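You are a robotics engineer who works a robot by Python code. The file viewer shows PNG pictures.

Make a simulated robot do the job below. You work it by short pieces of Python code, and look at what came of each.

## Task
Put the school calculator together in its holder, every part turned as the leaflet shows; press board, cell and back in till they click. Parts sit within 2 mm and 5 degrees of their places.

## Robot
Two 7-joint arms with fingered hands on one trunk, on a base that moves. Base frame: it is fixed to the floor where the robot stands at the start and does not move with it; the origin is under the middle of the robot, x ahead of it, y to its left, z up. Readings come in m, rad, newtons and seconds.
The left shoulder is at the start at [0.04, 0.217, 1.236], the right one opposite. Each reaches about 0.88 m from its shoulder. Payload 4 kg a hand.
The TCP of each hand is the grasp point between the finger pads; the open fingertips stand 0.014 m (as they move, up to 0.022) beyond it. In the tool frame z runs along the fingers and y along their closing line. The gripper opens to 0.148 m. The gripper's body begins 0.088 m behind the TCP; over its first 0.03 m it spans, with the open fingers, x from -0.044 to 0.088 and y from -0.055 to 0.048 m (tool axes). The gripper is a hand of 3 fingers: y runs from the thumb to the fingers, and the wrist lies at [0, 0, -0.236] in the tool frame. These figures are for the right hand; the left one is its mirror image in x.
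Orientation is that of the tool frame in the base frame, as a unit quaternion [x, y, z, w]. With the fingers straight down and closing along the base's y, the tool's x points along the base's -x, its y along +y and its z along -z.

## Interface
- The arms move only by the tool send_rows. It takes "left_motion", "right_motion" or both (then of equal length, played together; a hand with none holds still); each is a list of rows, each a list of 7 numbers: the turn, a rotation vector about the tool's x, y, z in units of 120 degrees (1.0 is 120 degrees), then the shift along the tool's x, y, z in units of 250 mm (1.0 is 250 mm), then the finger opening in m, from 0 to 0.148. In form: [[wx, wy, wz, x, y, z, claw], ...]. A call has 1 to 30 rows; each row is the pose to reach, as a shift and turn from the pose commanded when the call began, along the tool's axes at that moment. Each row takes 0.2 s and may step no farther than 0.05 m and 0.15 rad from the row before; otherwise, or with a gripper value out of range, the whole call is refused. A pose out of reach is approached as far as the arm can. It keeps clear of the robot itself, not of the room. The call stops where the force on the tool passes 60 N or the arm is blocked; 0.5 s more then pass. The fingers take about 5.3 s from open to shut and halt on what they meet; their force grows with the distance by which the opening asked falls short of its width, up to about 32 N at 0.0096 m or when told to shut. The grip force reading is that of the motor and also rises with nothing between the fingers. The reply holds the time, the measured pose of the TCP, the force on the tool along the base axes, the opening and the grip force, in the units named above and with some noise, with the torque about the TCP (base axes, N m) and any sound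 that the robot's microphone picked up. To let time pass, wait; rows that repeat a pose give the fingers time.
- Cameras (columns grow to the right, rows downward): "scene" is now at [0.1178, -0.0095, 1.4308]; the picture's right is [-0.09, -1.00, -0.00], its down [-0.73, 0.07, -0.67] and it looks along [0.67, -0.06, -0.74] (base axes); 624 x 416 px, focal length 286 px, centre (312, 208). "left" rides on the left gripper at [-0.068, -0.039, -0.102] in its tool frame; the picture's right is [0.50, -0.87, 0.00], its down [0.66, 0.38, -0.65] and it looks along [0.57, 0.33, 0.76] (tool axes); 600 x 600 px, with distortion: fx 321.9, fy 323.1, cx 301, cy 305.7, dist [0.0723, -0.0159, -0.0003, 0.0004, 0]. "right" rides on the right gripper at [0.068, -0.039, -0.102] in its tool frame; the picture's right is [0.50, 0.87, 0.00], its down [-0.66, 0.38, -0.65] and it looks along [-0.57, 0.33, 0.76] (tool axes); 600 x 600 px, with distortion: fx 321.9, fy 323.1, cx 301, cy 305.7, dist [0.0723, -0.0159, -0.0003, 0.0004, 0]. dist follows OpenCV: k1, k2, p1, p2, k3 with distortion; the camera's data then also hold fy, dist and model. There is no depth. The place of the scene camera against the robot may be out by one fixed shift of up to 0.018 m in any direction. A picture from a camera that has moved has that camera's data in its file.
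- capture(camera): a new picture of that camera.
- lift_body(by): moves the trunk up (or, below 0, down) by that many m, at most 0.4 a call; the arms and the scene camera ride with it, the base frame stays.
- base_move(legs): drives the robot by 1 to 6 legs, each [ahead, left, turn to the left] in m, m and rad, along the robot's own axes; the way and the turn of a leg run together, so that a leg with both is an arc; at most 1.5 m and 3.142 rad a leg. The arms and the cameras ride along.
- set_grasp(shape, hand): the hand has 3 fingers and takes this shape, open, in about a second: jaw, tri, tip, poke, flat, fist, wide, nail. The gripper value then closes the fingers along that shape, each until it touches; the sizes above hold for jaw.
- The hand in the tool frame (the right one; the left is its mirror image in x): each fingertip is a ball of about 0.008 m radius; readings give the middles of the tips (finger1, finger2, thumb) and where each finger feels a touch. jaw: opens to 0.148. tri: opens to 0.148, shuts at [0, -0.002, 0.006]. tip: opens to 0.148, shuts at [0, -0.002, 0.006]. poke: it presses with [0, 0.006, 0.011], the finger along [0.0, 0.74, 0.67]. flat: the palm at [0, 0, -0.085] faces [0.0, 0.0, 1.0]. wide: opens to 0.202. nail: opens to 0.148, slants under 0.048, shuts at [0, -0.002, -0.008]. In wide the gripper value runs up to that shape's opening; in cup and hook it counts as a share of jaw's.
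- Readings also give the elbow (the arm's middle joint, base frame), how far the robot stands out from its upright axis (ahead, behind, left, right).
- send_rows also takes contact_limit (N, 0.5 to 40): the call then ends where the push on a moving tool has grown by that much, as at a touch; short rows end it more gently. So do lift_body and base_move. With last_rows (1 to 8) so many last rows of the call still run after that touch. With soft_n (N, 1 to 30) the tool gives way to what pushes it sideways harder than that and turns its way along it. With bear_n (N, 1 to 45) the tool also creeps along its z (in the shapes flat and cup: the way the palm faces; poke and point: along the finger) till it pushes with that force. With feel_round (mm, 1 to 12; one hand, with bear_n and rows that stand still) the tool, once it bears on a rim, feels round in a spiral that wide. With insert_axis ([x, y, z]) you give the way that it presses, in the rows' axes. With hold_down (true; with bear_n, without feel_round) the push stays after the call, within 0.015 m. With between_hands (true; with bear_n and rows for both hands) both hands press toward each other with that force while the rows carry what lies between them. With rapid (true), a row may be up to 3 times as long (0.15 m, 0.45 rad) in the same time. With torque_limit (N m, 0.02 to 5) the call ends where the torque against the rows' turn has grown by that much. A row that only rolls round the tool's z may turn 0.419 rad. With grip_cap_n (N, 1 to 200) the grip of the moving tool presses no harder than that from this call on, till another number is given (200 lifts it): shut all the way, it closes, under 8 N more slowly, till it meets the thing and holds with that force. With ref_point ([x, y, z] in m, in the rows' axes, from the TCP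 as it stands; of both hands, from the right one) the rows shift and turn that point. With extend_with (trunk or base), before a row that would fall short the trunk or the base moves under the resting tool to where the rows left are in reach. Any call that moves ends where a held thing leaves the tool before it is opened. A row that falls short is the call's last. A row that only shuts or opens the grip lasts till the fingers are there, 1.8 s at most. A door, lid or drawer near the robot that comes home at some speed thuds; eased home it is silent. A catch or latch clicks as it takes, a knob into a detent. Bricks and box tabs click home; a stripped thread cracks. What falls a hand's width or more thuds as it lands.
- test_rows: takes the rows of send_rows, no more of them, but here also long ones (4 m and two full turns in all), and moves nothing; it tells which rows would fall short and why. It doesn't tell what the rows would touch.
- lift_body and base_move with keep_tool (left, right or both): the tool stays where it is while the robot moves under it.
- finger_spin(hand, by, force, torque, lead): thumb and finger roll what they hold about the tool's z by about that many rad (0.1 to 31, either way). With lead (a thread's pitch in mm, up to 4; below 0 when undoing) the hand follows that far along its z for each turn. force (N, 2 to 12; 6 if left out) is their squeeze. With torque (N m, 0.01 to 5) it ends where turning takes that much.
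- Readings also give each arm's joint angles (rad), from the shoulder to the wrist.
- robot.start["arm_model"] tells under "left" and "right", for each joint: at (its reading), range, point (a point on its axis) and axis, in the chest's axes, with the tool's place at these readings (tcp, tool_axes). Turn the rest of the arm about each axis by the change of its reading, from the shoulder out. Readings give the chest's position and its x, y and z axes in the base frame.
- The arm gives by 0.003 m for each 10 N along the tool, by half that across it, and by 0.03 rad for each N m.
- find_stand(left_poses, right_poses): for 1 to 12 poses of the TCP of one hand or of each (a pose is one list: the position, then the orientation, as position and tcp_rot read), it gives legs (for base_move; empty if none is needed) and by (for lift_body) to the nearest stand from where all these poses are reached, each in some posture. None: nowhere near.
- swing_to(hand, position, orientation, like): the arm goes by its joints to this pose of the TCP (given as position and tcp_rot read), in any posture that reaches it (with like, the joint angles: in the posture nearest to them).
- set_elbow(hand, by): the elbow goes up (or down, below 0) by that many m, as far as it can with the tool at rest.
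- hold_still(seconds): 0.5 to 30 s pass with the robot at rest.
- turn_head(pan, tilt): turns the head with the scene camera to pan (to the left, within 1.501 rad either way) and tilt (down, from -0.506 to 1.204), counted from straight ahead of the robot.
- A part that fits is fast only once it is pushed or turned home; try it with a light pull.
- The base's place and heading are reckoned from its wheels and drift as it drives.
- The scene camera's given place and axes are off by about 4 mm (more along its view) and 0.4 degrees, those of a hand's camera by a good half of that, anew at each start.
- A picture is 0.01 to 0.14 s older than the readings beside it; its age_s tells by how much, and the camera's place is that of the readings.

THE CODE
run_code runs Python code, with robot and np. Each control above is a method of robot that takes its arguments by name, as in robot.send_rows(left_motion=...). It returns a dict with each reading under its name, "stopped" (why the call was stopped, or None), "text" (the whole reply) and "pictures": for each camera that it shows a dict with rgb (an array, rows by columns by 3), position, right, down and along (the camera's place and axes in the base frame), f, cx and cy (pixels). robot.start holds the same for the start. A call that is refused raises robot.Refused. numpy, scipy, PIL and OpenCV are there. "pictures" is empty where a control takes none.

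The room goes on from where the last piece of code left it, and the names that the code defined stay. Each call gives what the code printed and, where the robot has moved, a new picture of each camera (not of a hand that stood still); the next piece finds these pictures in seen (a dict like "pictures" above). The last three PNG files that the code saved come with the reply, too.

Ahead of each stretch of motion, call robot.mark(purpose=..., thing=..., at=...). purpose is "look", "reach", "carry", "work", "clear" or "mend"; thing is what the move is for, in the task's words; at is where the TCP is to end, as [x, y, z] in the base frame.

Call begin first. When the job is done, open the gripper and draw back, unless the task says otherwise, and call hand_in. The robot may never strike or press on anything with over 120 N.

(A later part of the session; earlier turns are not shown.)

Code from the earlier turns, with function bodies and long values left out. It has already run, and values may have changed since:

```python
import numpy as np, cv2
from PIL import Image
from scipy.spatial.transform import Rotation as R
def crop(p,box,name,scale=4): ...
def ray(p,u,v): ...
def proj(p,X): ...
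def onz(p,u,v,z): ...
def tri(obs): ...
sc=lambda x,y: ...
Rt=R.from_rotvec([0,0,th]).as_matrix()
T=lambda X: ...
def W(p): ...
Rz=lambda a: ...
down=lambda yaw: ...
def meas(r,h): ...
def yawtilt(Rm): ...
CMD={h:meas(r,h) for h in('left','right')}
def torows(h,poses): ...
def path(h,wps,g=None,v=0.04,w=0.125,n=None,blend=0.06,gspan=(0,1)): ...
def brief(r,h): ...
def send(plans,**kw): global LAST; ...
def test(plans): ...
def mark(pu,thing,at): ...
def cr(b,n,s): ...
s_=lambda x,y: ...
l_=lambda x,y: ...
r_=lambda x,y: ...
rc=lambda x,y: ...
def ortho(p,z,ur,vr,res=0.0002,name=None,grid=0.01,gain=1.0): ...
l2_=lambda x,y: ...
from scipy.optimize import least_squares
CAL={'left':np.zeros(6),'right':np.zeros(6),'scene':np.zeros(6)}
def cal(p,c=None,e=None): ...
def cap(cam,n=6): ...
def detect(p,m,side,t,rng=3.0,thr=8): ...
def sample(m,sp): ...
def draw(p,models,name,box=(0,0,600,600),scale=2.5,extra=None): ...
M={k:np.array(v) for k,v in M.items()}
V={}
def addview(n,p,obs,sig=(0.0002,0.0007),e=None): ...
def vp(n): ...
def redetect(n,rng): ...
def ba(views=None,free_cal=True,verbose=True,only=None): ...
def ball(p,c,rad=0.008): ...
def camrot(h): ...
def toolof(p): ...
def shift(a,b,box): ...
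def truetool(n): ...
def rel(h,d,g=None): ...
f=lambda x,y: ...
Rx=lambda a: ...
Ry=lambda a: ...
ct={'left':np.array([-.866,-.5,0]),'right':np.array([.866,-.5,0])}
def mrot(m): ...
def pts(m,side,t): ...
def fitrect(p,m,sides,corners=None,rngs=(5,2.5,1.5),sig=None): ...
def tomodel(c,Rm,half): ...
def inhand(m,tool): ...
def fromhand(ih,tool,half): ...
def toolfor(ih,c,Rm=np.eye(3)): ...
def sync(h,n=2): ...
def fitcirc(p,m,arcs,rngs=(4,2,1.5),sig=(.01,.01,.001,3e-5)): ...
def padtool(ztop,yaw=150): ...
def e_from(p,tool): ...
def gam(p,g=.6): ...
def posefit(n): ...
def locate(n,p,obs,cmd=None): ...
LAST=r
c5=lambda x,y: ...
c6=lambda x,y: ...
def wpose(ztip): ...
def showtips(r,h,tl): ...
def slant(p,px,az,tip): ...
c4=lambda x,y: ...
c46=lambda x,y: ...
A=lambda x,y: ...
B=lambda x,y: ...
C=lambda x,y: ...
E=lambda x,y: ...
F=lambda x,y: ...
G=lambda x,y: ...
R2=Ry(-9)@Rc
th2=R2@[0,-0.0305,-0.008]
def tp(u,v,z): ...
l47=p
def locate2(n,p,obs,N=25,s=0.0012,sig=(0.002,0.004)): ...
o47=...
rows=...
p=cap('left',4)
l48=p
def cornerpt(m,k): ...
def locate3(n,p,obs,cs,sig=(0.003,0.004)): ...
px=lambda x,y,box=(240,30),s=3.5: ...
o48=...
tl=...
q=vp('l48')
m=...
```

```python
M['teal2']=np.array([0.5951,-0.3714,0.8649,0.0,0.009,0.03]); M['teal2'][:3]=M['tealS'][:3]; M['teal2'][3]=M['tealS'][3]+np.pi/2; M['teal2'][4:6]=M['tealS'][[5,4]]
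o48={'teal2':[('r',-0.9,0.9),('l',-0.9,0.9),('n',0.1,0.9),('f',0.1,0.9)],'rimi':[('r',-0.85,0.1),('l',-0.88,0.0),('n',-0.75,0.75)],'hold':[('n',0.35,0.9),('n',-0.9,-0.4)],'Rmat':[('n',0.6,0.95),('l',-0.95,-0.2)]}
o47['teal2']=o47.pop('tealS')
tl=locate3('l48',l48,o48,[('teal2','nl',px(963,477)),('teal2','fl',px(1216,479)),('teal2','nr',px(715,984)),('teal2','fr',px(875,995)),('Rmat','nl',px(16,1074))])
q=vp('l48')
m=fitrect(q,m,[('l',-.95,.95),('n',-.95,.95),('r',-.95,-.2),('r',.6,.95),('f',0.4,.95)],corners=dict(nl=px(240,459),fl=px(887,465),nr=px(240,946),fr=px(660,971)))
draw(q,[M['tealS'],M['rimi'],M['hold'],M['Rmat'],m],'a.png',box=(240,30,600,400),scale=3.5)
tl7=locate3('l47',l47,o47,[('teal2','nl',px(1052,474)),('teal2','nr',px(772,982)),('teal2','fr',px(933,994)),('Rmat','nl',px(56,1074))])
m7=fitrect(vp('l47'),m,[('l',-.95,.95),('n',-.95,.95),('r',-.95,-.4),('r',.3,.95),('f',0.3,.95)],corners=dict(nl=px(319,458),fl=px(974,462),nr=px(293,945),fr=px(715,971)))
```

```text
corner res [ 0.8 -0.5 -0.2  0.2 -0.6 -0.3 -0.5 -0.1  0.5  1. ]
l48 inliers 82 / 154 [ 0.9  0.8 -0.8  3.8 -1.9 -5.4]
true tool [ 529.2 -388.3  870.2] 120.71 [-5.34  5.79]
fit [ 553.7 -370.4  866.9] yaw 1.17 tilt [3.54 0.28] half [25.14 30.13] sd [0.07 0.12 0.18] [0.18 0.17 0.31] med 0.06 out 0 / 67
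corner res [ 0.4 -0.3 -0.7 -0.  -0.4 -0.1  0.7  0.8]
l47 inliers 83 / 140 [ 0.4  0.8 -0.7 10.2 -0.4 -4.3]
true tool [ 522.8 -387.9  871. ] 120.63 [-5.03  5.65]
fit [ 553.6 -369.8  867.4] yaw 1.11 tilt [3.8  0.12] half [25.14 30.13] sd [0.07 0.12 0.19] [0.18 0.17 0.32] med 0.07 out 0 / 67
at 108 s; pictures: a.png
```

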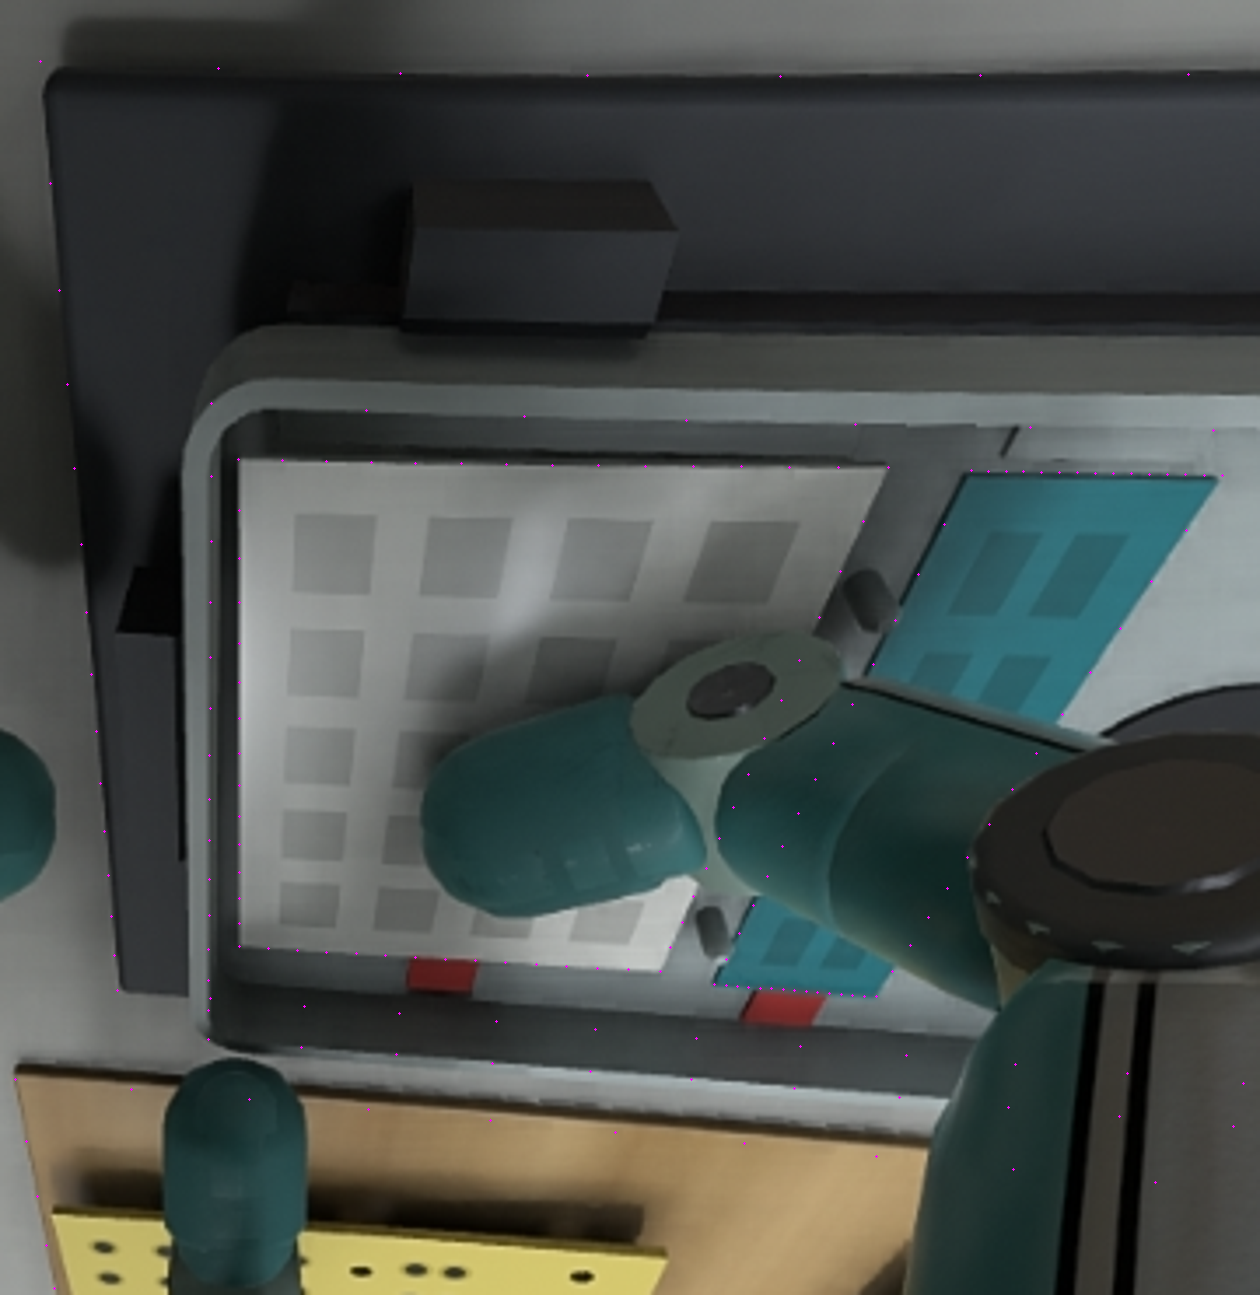

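```python
def tp2(u,v,z,dy=0):
    Rm=Rz(dy)@R2
    return (np.array([u,v,z+0.008])-Rm@np.array([0,-0.0455,0.006]),Rm,0.075)
CMD['left']=(tl[0]+np.array([0,0,-0.0012]),R2)
mark('mend','white key plate',tp2(0.557,-0.368,0.870)[0])
g=tp2(0.557,-0.367,0.8705)
p0=CMD['left'][0]
rows=[(p0+(g[0]-p0)*np.array([a,a,b])+np.array([0,0,c]),R2,w) for a,b,c,w in [(0.03,0.3,0,0.049),(0.2,0.62,0,0.0545),(0.4,0.9,0,0.060),(0.6,1,0.001,0.0655),(0.8,1,0.001,0.071),(1,1,0,0.075)]]
r=send({'left':rows})
p=cap('left',4); l49=p
Image.fromarray(p['rgb']).resize((1200,1200),Image.LANCZOS).save('a.png')
```

```text
t=109.8 stop=None left p=[ 0.5182 -0.3899  0.8897] yaw=120.53 tilt=[-5.7627  5.7053] F=[-0.3886  0.0947 -0.5   ] Tq=[-0.0095 -0.0389  0.01  ] w=0.0753 gf=0.0
   tips [[-0.04, 0.0236, 0.0056], [0.0387, 0.0227, 0.0055], [0.0002, -0.0459, 0.0064]] q [1.496, 0.168, -1.686, 1.972, -2.107, 1.625, 1.855]
   extra {"left joints allow a turn about the tool's z of": [4.887, -1.745]}
    []
at 110 s; pictures: scene, left, a.png
```

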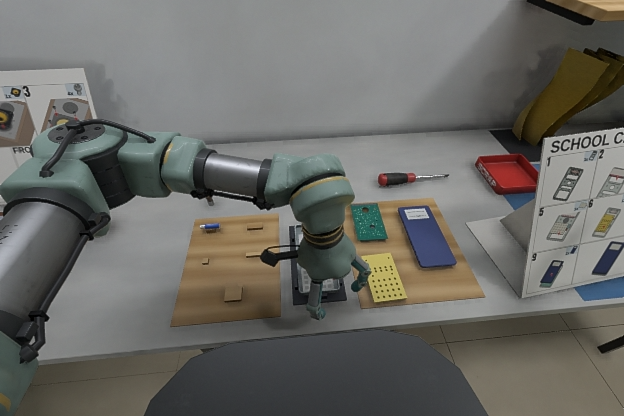

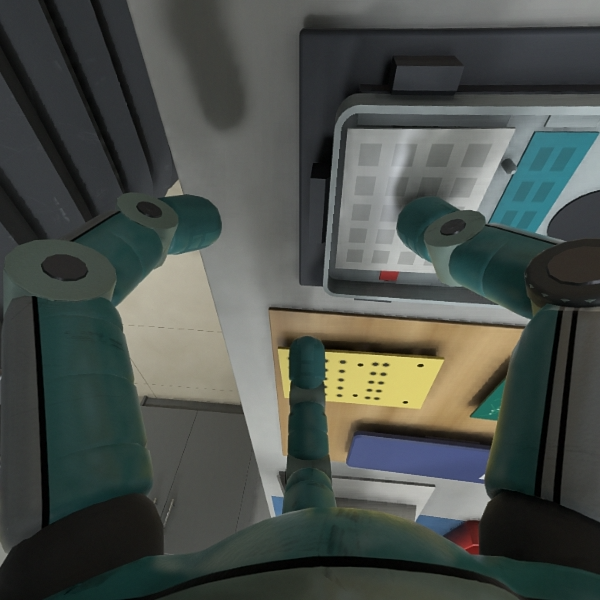

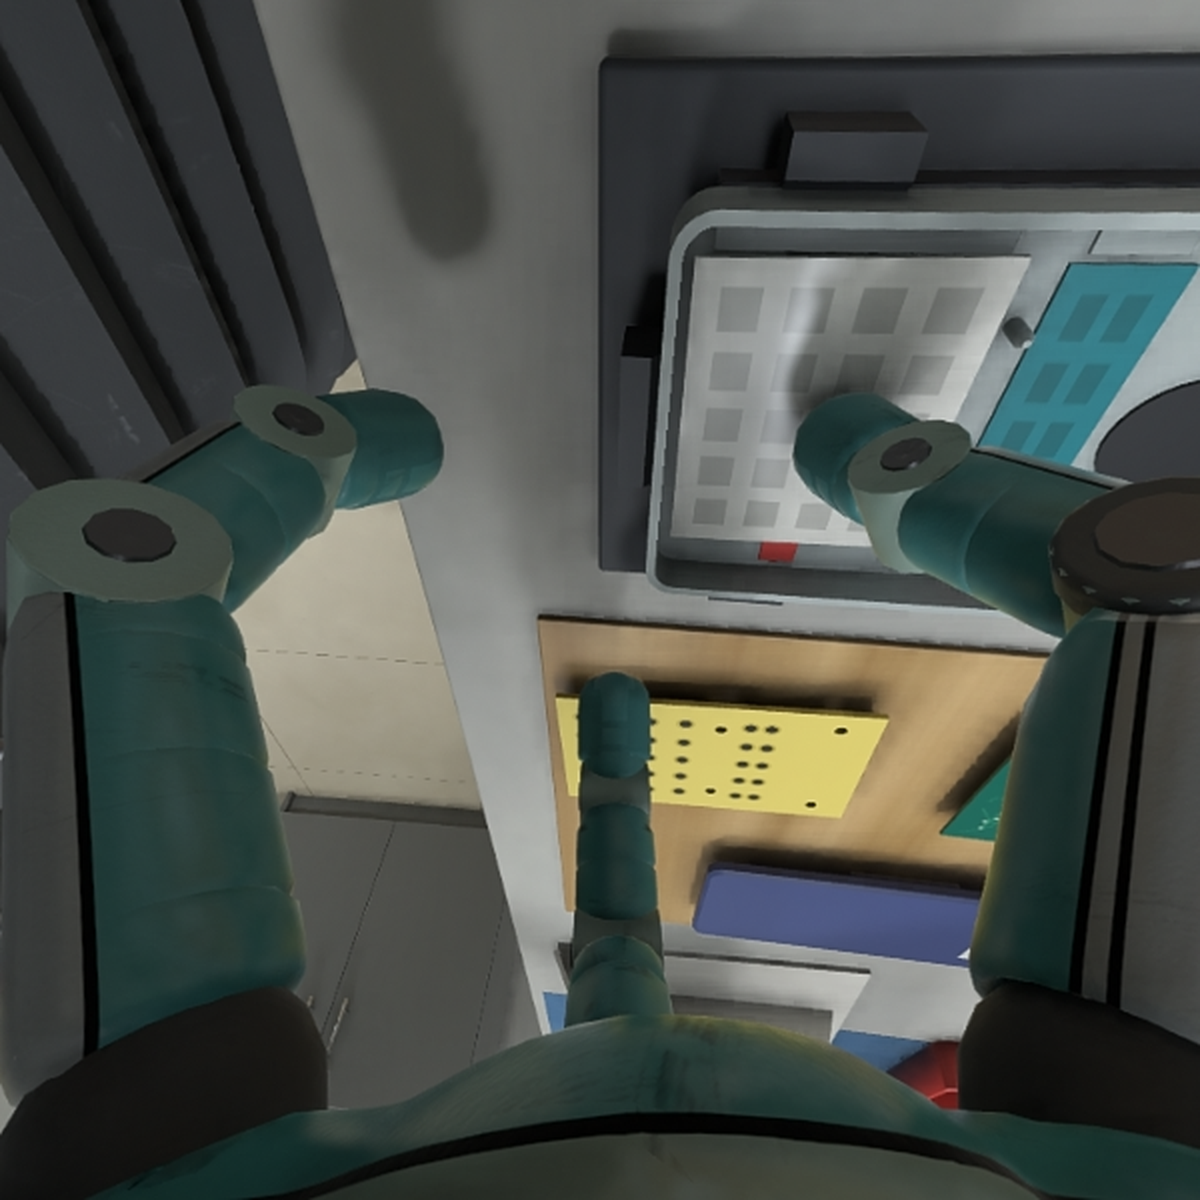

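```python
p2=lambda x,y:((x+.5)/2-.5,(y+.5)/2-.5)
o49={'teal2':[('l',-0.9,0.8),('n',-0.1,0.9),('f',0.0,0.8)],'rimi':[('r',-0.85,-0.1),('l',-0.88,0.0),('n',-0.75,0.75)],'hold':[('n',0.35,0.9),('n',-0.9,-0.4)],'Rmat':[('n',0.6,0.95),('l',-0.95,-0.2)]}
tl=locate3('l49',l49,o49,[('teal2','nl',p2(1069,265)),('Rmat','nl',p2(539,618)),('hold','nr',p2(600,570))])
m=fitrect(vp('l49'),m,[('l',-.95,.95),('n',-.95,.95),('r',-.95,-.2),('f',0.2,.95)])
print('cmd',CMD['left'][0])
CMD['left']=(tl[0],R2)
mark('work','white key plate',tp2(0.5573,-0.3702,0.865)[0])
rows=[tp2(0.557,-0.367,0.8680),tp2(0.557,-0.367,0.8664),tp2(0.5571,-0.3678,0.8662,-.3),tp2(0.5572,-0.3686,0.8660,-.6),tp2(0.5573,-0.3694,0.8658,-.9),tp2(0.5574,-0.3702,0.8654,-1.2)]
r=send({'left':rows})
l50=cap('left',4)
tl=locate2('l50',l50,o49); q=vp('l50')
m=fitrect(q,m,[('l',-.95,.95),('n',-.95,.95),('r',-.95,-.2),('f',0.2,.95)])
draw(q,[M['tealS'],M['rimi'],M['hold'],M['Rmat'],m],'a.png',box=(240,10,600,380),scale=3.5)
```

```text
corner res [-0.  -0.1  0.5  1.2 -0.4 -0.9]
l49 inliers 83 / 140 [ 0.7  0.1  0.2  0.1  0.2 -6.5]
true tool [ 518.6 -390.5  890.4] 120.76 [-5.73  5.94]
fit [ 553.8 -370.4  866.8] yaw 1.19 tilt [3.15 0.22] half [25.14 30.13] sd [0.09 0.16 0.27] [0.2  0.35 0.65] med 0.08 out 0 / 56
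cmd [ 0.5189 -0.3895  0.8907]
t=111.2 stop=None left p=[ 0.5204 -0.3916  0.8871] yaw=119.80 tilt=[-5.2427  5.8075] F=[0.0898 1.2132 5.2   ] Tq=[ 0.1711 -0.227   0.04  ] w=0.0732 gf=0.1
   tips [[-0.04, 0.0236, 0.0056], [0.0387, 0.0227, 0.0055], [0.0, -0.0448, 0.0059]] q [1.496, 0.157, -1.693, 1.96, -2.105, 1.627, 1.84]
   extra {'left_touch': [None, None, [-0.0048, -0.0492, 0.0146]], "left joints allow a turn about the tool's z of": [4.887, -1.745]}
    []
l50 inliers 83 / 140 [ 0.3  0.1  0.5  2.   0.5 -5. ]
true tool [ 518.9 -391.4  888. ] 120.03 [-5.16  5.88]
fit [ 553.8 -370.6  866.8] yaw 1.23 tilt [3.25 0.2 ] half [25.14 30.13] sd [0.08 0.15 0.26] [0.19 0.35 0.64] med 0.06 out 0 / 56
at 111 s; pictures: scene, a.png
```

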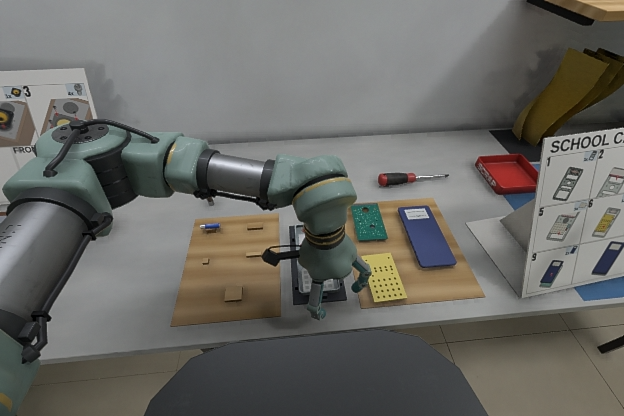

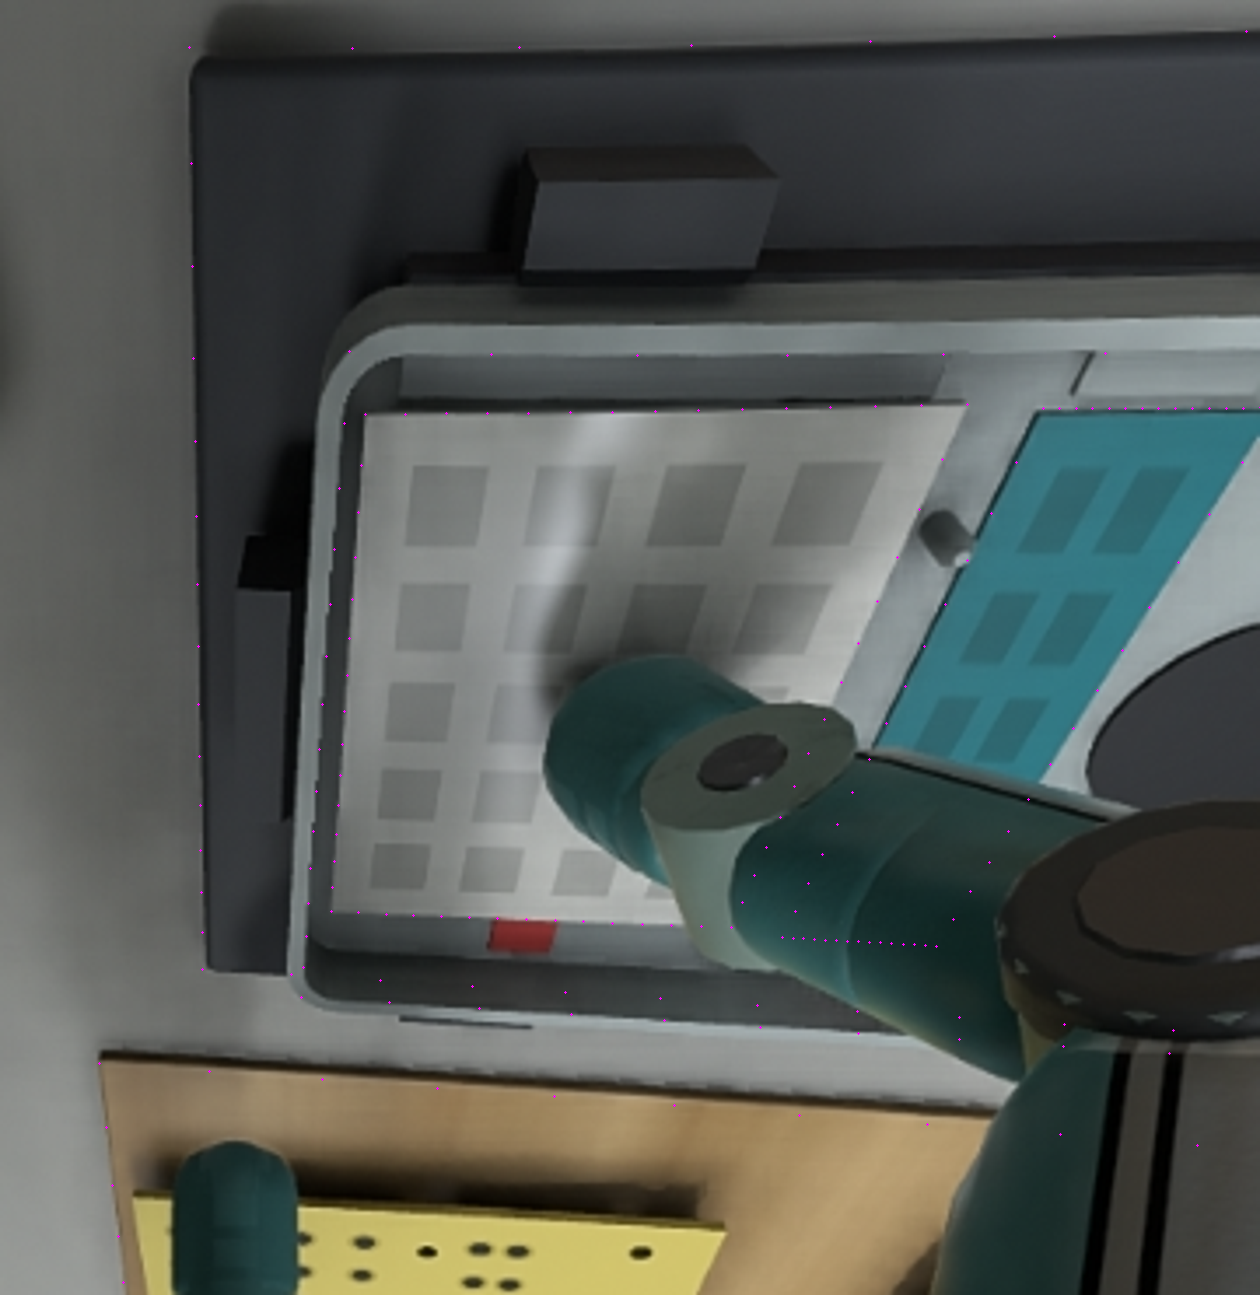

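```python
print(M['hold'],M['Rmat'])
R3=R.from_rotvec(np.radians(-8)*np.array([-0.5,0.866,0])).as_matrix()@down(118)
def tp3(u,v,z,dy=0):
    Rm=Rz(dy)@R3
    return (np.array([u,v,z+0.008])-Rm@np.array([0,-0.0505,0.006]),Rm,0.085)
g=tp3(0.556,-0.367,0.8695)
for t in [(-0.0437,0.0253,0.006),(0.0437,0.0253,0.006)]: print(g[0]+R3@np.array(t))
rows=path('left',[(g[0],R3)],g=0.085,n=5)
rows=[(p_+np.array([0,0,dz]),R_,w_) for (p_,R_,w_),dz in zip(rows,[0.003,0.003,0.002,0.001,0])]
print(test({'left':rows}))
mark('mend','white key plate',g[0])
r=send({'left':rows})
l51=cap('left',4)
Image.fromarray(l51['rgb']).resize((1200,1200),Image.LANCZOS).save('a.png')
```

```text
[ 0.6068 -0.3715  0.8534 -0.0008  0.0961  0.0524] [ 0.6267 -0.5701  0.8525 -0.0007  0.1345  0.1217]
[ 0.4692 -0.3636  0.8672]
[ 0.5102 -0.4408  0.8667]
every row is in reach
left fingertips at the last pose, as now bent (base frame): [[0.546, -0.243, 0.868], [0.598, -0.303, 0.867], [0.623, -0.229, 0.877]]
None
t=112.5 stop=None left p=[ 0.5103 -0.3912  0.8766] yaw=117.54 tilt=[ 3.8473 -6.8005] F=[0.7985 0.3201 0.1   ] Tq=[-0.0242 -0.0147 -0.02  ] w=0.0838 gf=0.0
   tips [[-0.0433, 0.0255, 0.0065], [0.0427, 0.0251, 0.0057], [0.0008, -0.0495, 0.0061]] q [1.583, -0.007, -1.833, 2.033, -2.288, 1.738, 2.014]
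   extra {"left joints allow a turn about the tool's z of": [5.236, -1.396]}
    []
at 113 s; pictures: scene, left, a.png
```

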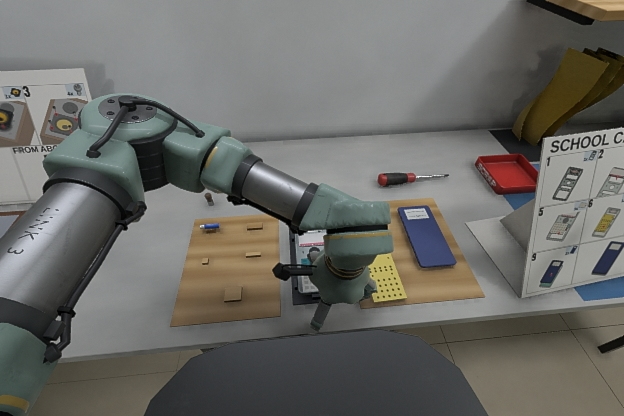

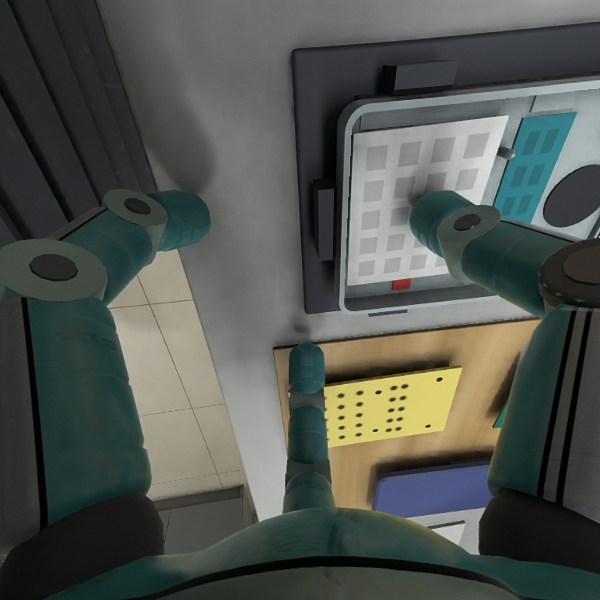

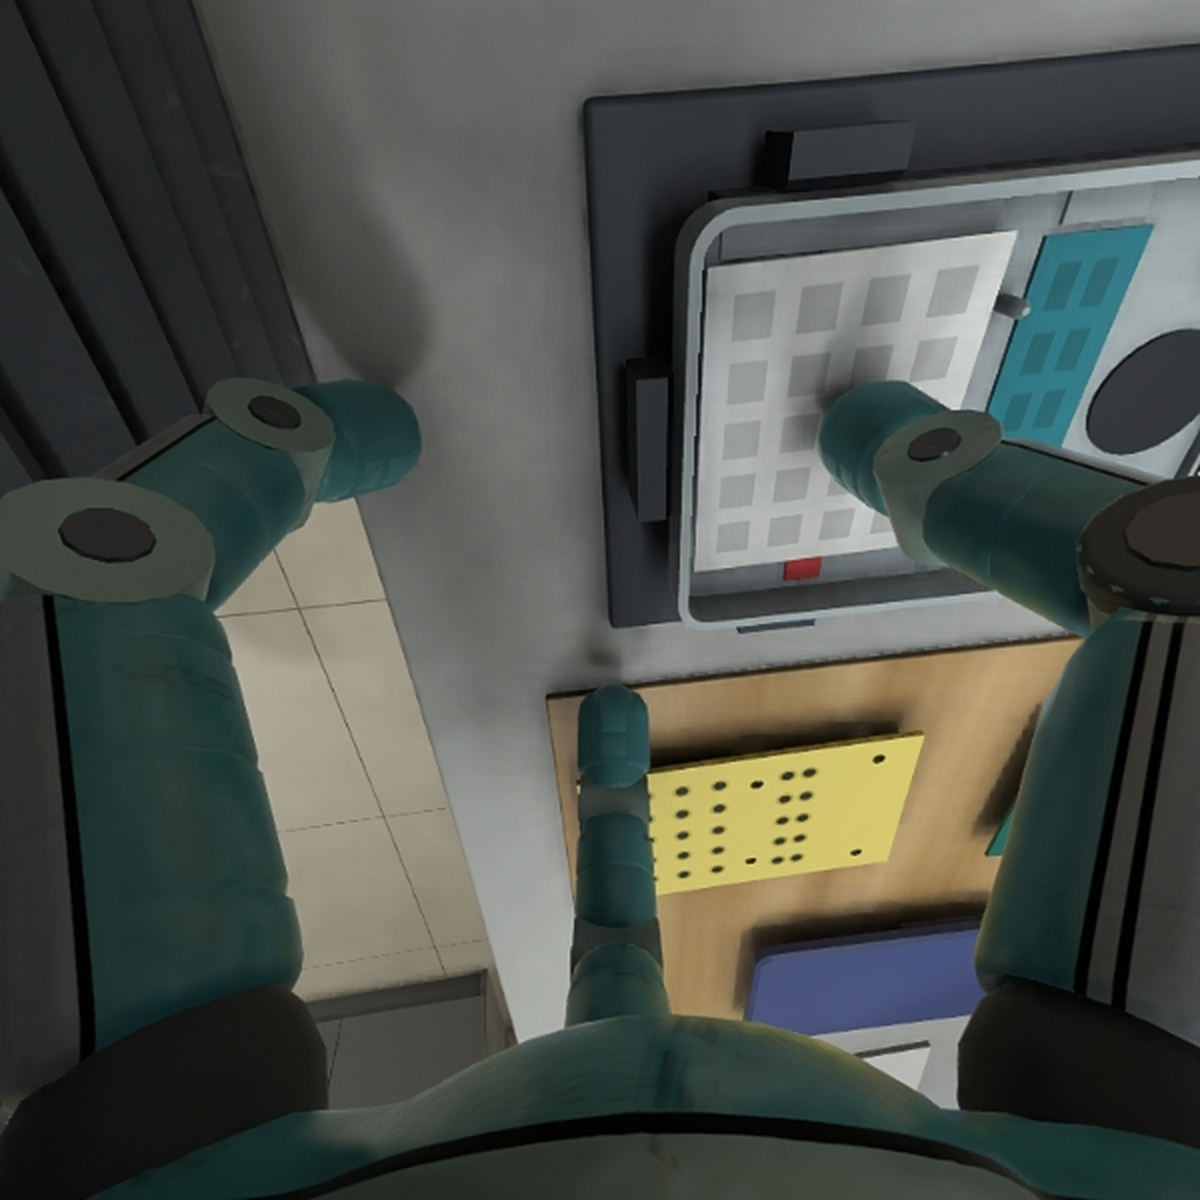

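```python
tl=locate3('l51',l51,o49,[('teal2','nl',p2(1044,237)),('teal2','fl',p2(1153,226)),('Rmat','nl',p2(547,698)),('hold','nr',p2(611,627))])
m=fitrect(vp('l51'),m,[('l',-.95,.95),('n',-.95,.95),('r',-.95,-.2),('f',0.2,.95)])
print('cmd',CMD['left'][0])
mark('work','white key plate',tp3(0.5564,-0.3705,0.865)[0])
rows=[tp3(0.556,-0.367,0.8675),tp3(0.556,-0.367,0.8660),tp3(0.5561,-0.3679,0.8658),tp3(0.5562,-0.3688,0.8656),tp3(0.5563,-0.3697,0.8654),tp3(0.5564,-0.3706,0.8650)]
r=send({'left':rows})
l52=cap('left',4)
tl=locate2('l52',l52,o49); q=vp('l52')
m=fitrect(q,m,[('l',-.95,.95),('n',-.95,.95),('r',-.95,-.2),('f',0.2,.95)])
draw(q,[M['tealS'],M['rimi'],M['hold'],M['Rmat'],m],'a.png',box=(240,10,600,380),scale=3.5)
```

```text
corner res [ 0.6 -0.1 -0.7 -0.2  0.7  0.8 -0.5 -0.3]
l51 inliers 74 / 140 [ 0.4  0.5  0.5  1.5  1.  -4.5]
true tool [ 510.8 -391.4  877.2] 117.66 [ 4.01 -6.63]
fit [ 553.9 -370.5  866.7] yaw 1.28 tilt [ 3.14 -0.04] half [25.14 30.13] sd [0.18 0.13 0.34] [0.18 0.48 0.56] med 0.06 out 0 / 56
cmd [ 0.5111 -0.3909  0.8764]
t=114.1 stop=None left p=[ 0.5098 -0.3946  0.8718] yaw=117.54 tilt=[ 4.0274 -6.9413] F=[ 0.0947  0.3886 -0.5   ] Tq=[0.   0.   0.02] w=0.0849 gf=0.1
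   tips [[-0.0433, 0.0255, 0.0065], [0.0427, 0.0251, 0.0057], [0.0008, -0.051, 0.0057]] q [1.574, -0.019, -1.841, 2.019, -2.297, 1.737, 2.016]
   extra {"left joints allow a turn about the tool's z of": [5.236, -1.396]}
    []
l52 inliers 95 / 140 [-0.6  2.2  1.4  9.8  5.9  2.2]
true tool [ 510.6 -396.9  870.8] 117.53 [ 4.53 -7.3 ]
fit [ 554.1 -370.2  864.5] yaw -0.37 tilt [ 0.42 -0.03] half [25.14 30.13] sd [0.36 0.4  0.81] [0.4  1.12 1.09] med 0.07 out 0 / 35
at 115 s; pictures: scene, left, a.png
```

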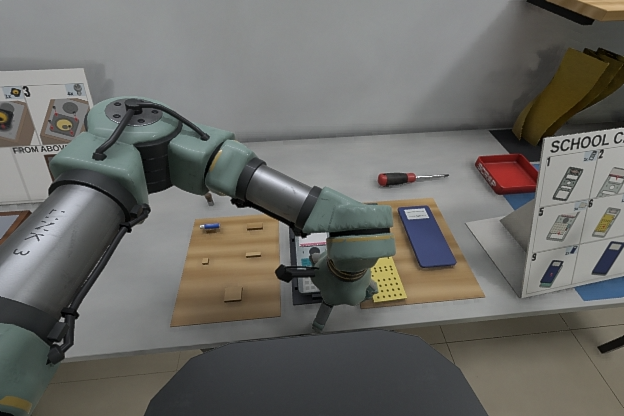

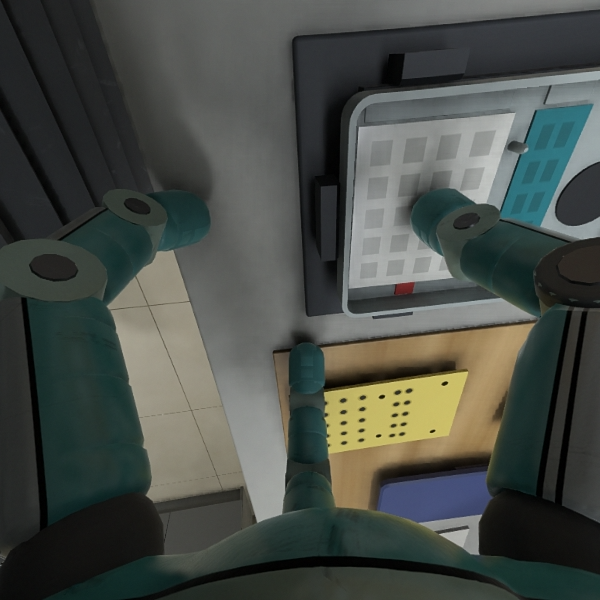

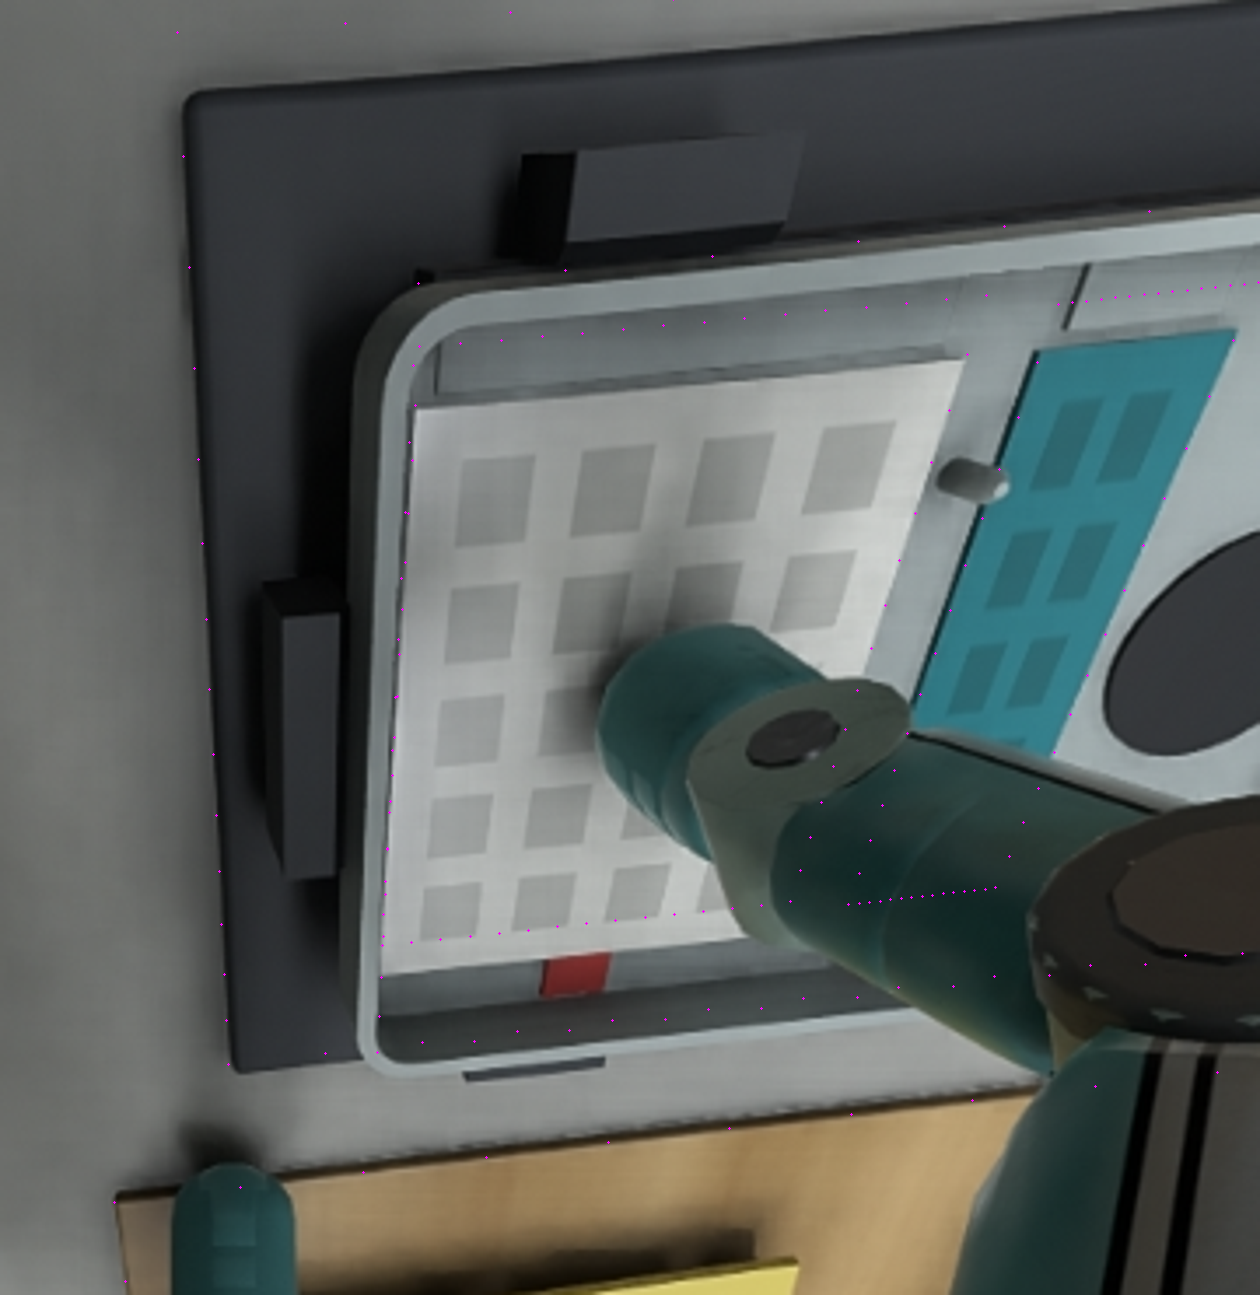

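```python
px2=lambda x,y:px(x,y,(240,10))
tl=locate3('l52',l52,o49,[('teal2','nl',px2(1037,352)),('teal2','fl',px2(1237,330)),('Rmat','nl',px2(117,1201)),('hold','nr',px2(234,1071))])
q=vp('l52')
m=fitrect(q,m,[('l',-.95,.95),('r',-.95,0.2),('f',0.1,.95)],corners=dict(nl=px2(416,409),fl=px2(965,360),nr=px2(380,976)))
draw(q,[M['tealS'],M['rimi'],M['hold'],M['Rmat'],m],'a.png',box=(240,10,600,380),scale=3.5)
print(LAST['left_touch'])
ortho(q,0.8618,(0.49,0.62),(-0.55,-0.46),0.0001,'b.png')
```

```text
corner res [ 0.5 -0.3 -0.5  0.   0.8  0.6 -0.6 -0.1]
l52 inliers 79 / 140 [-0.6 -0.6 -1.1  2.7  5.4 -2.5]
true tool [ 510.6 -394.   871.6] 117.69 [ 4.13 -7.08]
fit [ 554.  -371.9  864.6] yaw -0.26 tilt [ 0.05 -0.18] half [25.14 30.13] sd [0.97 0.22 0.82] [0.32 0.84 1.25] med 0.05 out 0 / 42
Traceback (most recent call last):
  File "code93", line 6, in <module>
    print(LAST['left_touch'])
          ~~~~^^^^^^^^^^^^^^
KeyError: 'left_touch'
at 115 s; pictures: a.png
```

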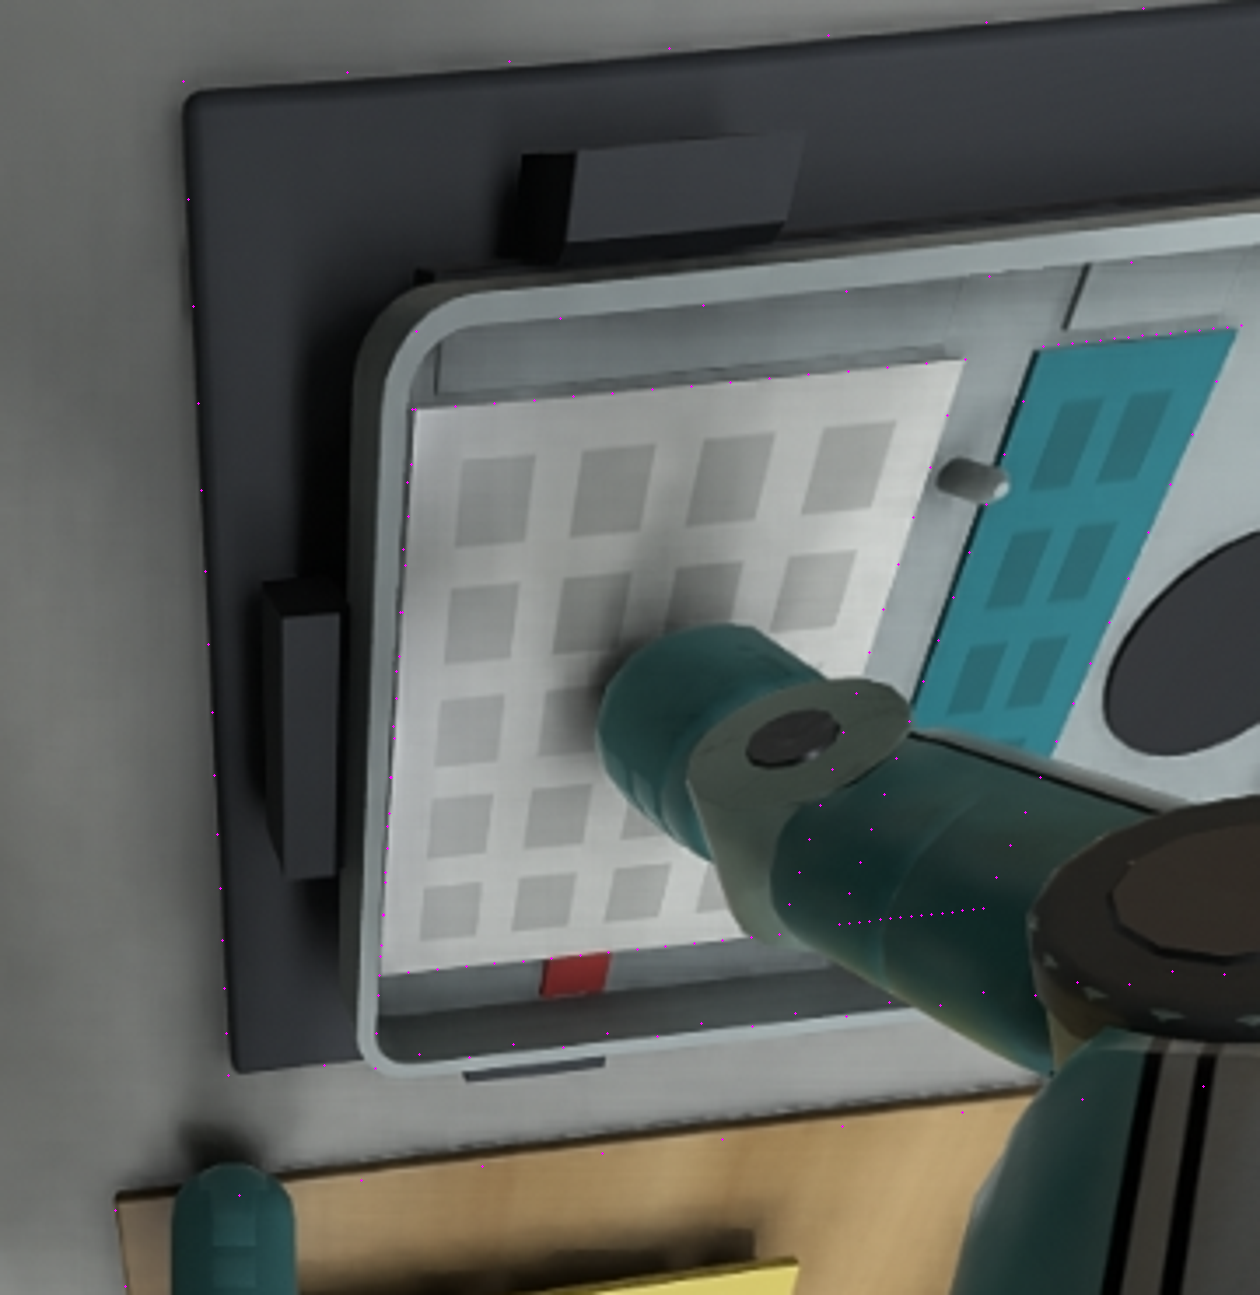

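```python
M['whiteS']=np.array([0.554,-0.3719,0.8649,np.radians(-0.26),0.02514,0.03013])
print(ct, CAL)
def pinchpose(h,c,Rm,r):   # tool position that puts the middle of the thumb-finger1 line at c
    return np.array(c,float)-Rm@(ct[h]*r/2+np.array([0,0,0.006]))
Rg=Rz(2.3)@Ry(-14)@down(-30)
pg=pinchpose('right',(0.5473,-0.5036,0.8613),Rg,0.0462)
hovR=pg+np.array([0,0,0.075])
hovL=np.array([0.700,-0.150,0.945])
n=16
pr=path('right',[((0.435,-0.66,1.05),Rz(0)@Ry(-23)@down(-30)),(hovR,Rg)],g=0.092,n=n,blend=0.1)
pl=path('left',[(CMD['left'][0]+np.array([0.003,0.003,0.06]),R3),(hovL,down(90))],g=0.04,n=n,blend=0.06,gspan=(0.3,1))
test({'left':pl,'right':pr})
print([np.round(x[0],3) for x in pr]); print([np.round(x[0],3) for x in pl])
```

```text
{'left': array([-0.866, -0.5  ,  0.   ]), 'right': array([ 0.866, -0.5  ,  0.   ])} {'left': array([-0.003 ,  0.0002,  0.0015, -0.0007,  0.002 ,  0.0011]), 'right': array([0., 0., 0., 0., 0., 0.]), 'scene': array([0., 0., 0., 0., 0., 0.])}
right hand would fall short: row 6, 7, 8, 9, 10, 11, 12, 13, 14, 15, 16 (row 6: joint 4 at its end (1 is at the shoulder); short by 0.026 m and 0.017 rad; another posture of the arm reaches the last pose; with extend_with the robot looks for a place from which the rows are in reach)
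left fingertips at the last pose, as now bent (base frame): [[0.683, 0.055, 0.94], [0.703, -0.029, 0.94], [0.767, 0.031, 0.94]]
right fingertips at the last pose, as now bent (base frame): [[0.615, -0.296, 0.932], [0.749, -0.331, 0.962], [0.655, -0.432, 0.932]]
[array([ 0.444, -0.924,  1.079]), array([ 0.443, -0.898,  1.076]), array([ 0.442, -0.862,  1.072]), array([ 0.441, -0.827,  1.068]), array([ 0.44 , -0.791,  1.064]), array([ 0.439, -0.756,  1.06 ]), array([ 0.439, -0.721,  1.056]), array([ 0.442, -0.687,  1.049]), array([ 0.451, -0.657,  1.04 ]), array([ 0.465, -0.629,  1.027]), array([ 0.484, -0.604,  1.013]), array([ 0.504, -0.579,  0.997]), array([ 0.525, -0.554,  0.981]), array([ 0.545, -0.53 ,  0.965]), array([ 0.561, -0.511,  0.953]), array([ 0.568, -0.503,  0.948])]
[array([ 0.512, -0.394,  0.881]), array([ 0.513, -0.393,  0.899]), array([ 0.518, -0.387,  0.92 ]), array([ 0.528, -0.374,  0.931]), array([ 0.542, -0.356,  0.934]), array([ 0.558, -0.335,  0.935]), array([ 0.573, -0.315,  0.936]), array([ 0.589, -0.295,  0.937]), array([ 0.605, -0.274,  0.938]), array([ 0.62 , -0.254,  0.939]), array([ 0.636, -0.233,  0.94 ]), array([ 0.652, -0.213,  0.942]), array([ 0.667, -0.193,  0.943]), array([ 0.683, -0.172,  0.944]), array([ 0.695, -0.157,  0.945]), array([ 0.7  , -0.15 ,  0.945])]
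at 118 s; pictures: scene
```

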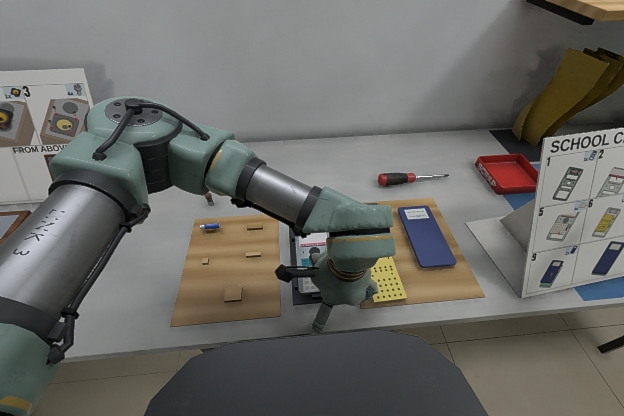

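```python
am=robot.start['arm_model']
def fk(h,q,r=None):
    a=am[h]; P=np.array(a['point']+[a['tcp']]); Ax=np.array(a['axis']); Rm=np.array(a['tool_axes']).T
    for i in range(7):
        Rr=R.from_rotvec(Ax[i]*(q[i]-a['at'][i])).as_matrix()
        P[i+1:]=(P[i+1:]-P[i])@Rr.T+P[i]; Ax[i+1:]=Ax[i+1:]@Rr.T; Rm=Rr@Rm
    r=r or LAST; Cx=np.array(r['chest axes']).T; cp=np.array(r['chest position'])
    return (P@Cx.T+cp)@Rt, Rt.T@Cx@Rm
q=np.array(LAST['right_joint angles']); P,Rm=fk('right',q); print(P)
for q4 in (2.0,2.3,2.4,2.45,2.513):
    q2=q.copy(); q2[3]=q4; P2,_=fk('right',q2); print(q4,np.linalg.norm(P2[5]-P2[1]))
print([round(float(np.linalg.norm(x[0]-x[1][:,2]*0.236-P[1])),3) for x in pr], np.linalg.norm(pg-Rg[:,2]*0.236-P[1]))
def pose7(p,Rm): return [*map(float,Rt@p),*map(float,R.from_matrix(Rt@Rm).as_quat())]
print(robot.find_stand(right_poses=[pose7(hovR,Rg),pose7(pg,Rg),pose7(np.array([.6,-.372,.888]),down(-30))])['text'][:300])
```

```text
[[ 0.2105 -0.4842  1.1838]
 [ 0.2103 -0.5544  1.1837]
 [ 0.1504 -0.6412  1.2133]
 [ 0.0355 -0.8605  1.284 ]
 [ 0.1198 -0.9017  1.2869]
 [ 0.3064 -0.9283  1.2755]
 [ 0.3378 -0.93    1.2305]
 [ 0.4411 -0.9356  1.0824]]
2.0 0.4046781788088742
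2.3 0.3273425632415062
2.4 0.3002354168722479
2.45 0.28650150229391574
2.513 0.2690646325355314
[0.387, 0.364, 0.333, 0.304, 0.275, 0.248, 0.225, 0.206, 0.196, 0.196, 0.207, 0.224, 0.247, 0.273, 0.294, 0.305] 0.3157198164170179
legs: []
by: 0.0
at 121 s; pictures: scene
```

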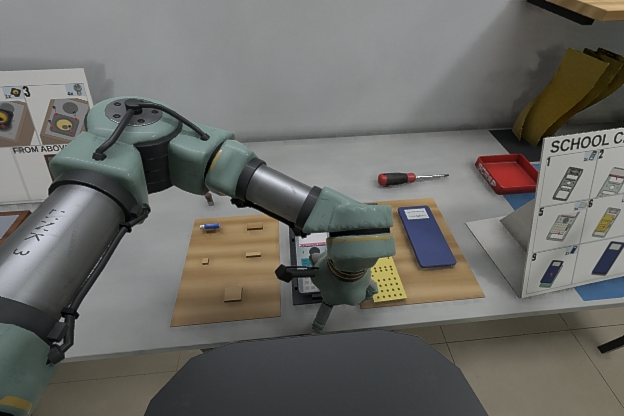

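```python
pr=path('right',[((0.448,-0.76,1.06),Ry(-7)@down(-30)),((0.51,-0.65,1.03),Rz(1)@Ry(-4)@down(-30)),(hovR,Rg)],g=0.092,n=n,blend=0.07)
print([round(float(np.linalg.norm(x[0]-x[1][:,2]*0.236-P[1])),3) for x in pr])
print([round(float(np.linalg.norm(a[0]-b[0])),3) for a,b in zip(pr,pr[1:])],[round(float(R.from_matrix(a[1].T@b[1]).magnitude()),3) for a,b in zip(pr,pr[1:])])
test({'left':pl,'right':pr})
test({'right':pr+[(pg,Rg,0.09),(pg+[0,0,0.04],Rg,0.09),(np.array([.6,-.372,.91]),down(-30),0.09),(np.array([.6,-.372,.888]),down(-30),0.09)]})
```

```text
[0.39, 0.374, 0.354, 0.337, 0.324, 0.318, 0.308, 0.304, 0.305, 0.307, 0.3, 0.296, 0.295, 0.298, 0.302, 0.305]
[0.026, 0.034, 0.034, 0.034, 0.033, 0.033, 0.034, 0.034, 0.034, 0.034, 0.034, 0.034, 0.034, 0.026, 0.012] [0.07, 0.094, 0.094, 0.094, 0.094, 0.023, 0.015, 0.015, 0.01, 0.034, 0.034, 0.034, 0.034, 0.025, 0.012]
right hand would fall short: row 13, 14, 15, 16 (row 13: joint 1, 7 at its end (1 is at the shoulder); short by 0.011 m and 0.017 rad; another posture of the arm reaches the last pose; with extend_with the robot looks for a place from which the rows are in reach)
left fingertips at the last pose, as now bent (base frame): [[0.683, 0.055, 0.94], [0.703, -0.029, 0.94], [0.767, 0.031, 0.94]]
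right fingertips at the last pose, as now bent (base frame): [[0.615, -0.296, 0.932], [0.749, -0.331, 0.962], [0.655, -0.432, 0.932]]
right hand would fall short: row 13, 14, 15, 16, 17, 18, 19, 20 (row 13: joint 1, 7 at its end (1 is at the shoulder); short by 0.011 m and 0.017 rad; another posture of the arm reaches the last pose; with extend_with the robot looks for a place from which the rows are in reach)
right fingertips at the last pose, as now bent (base frame): [[0.615, -0.159, 0.882], [0.751, -0.199, 0.882], [0.649, -0.297, 0.882]]
at 125 s; pictures: scene
```

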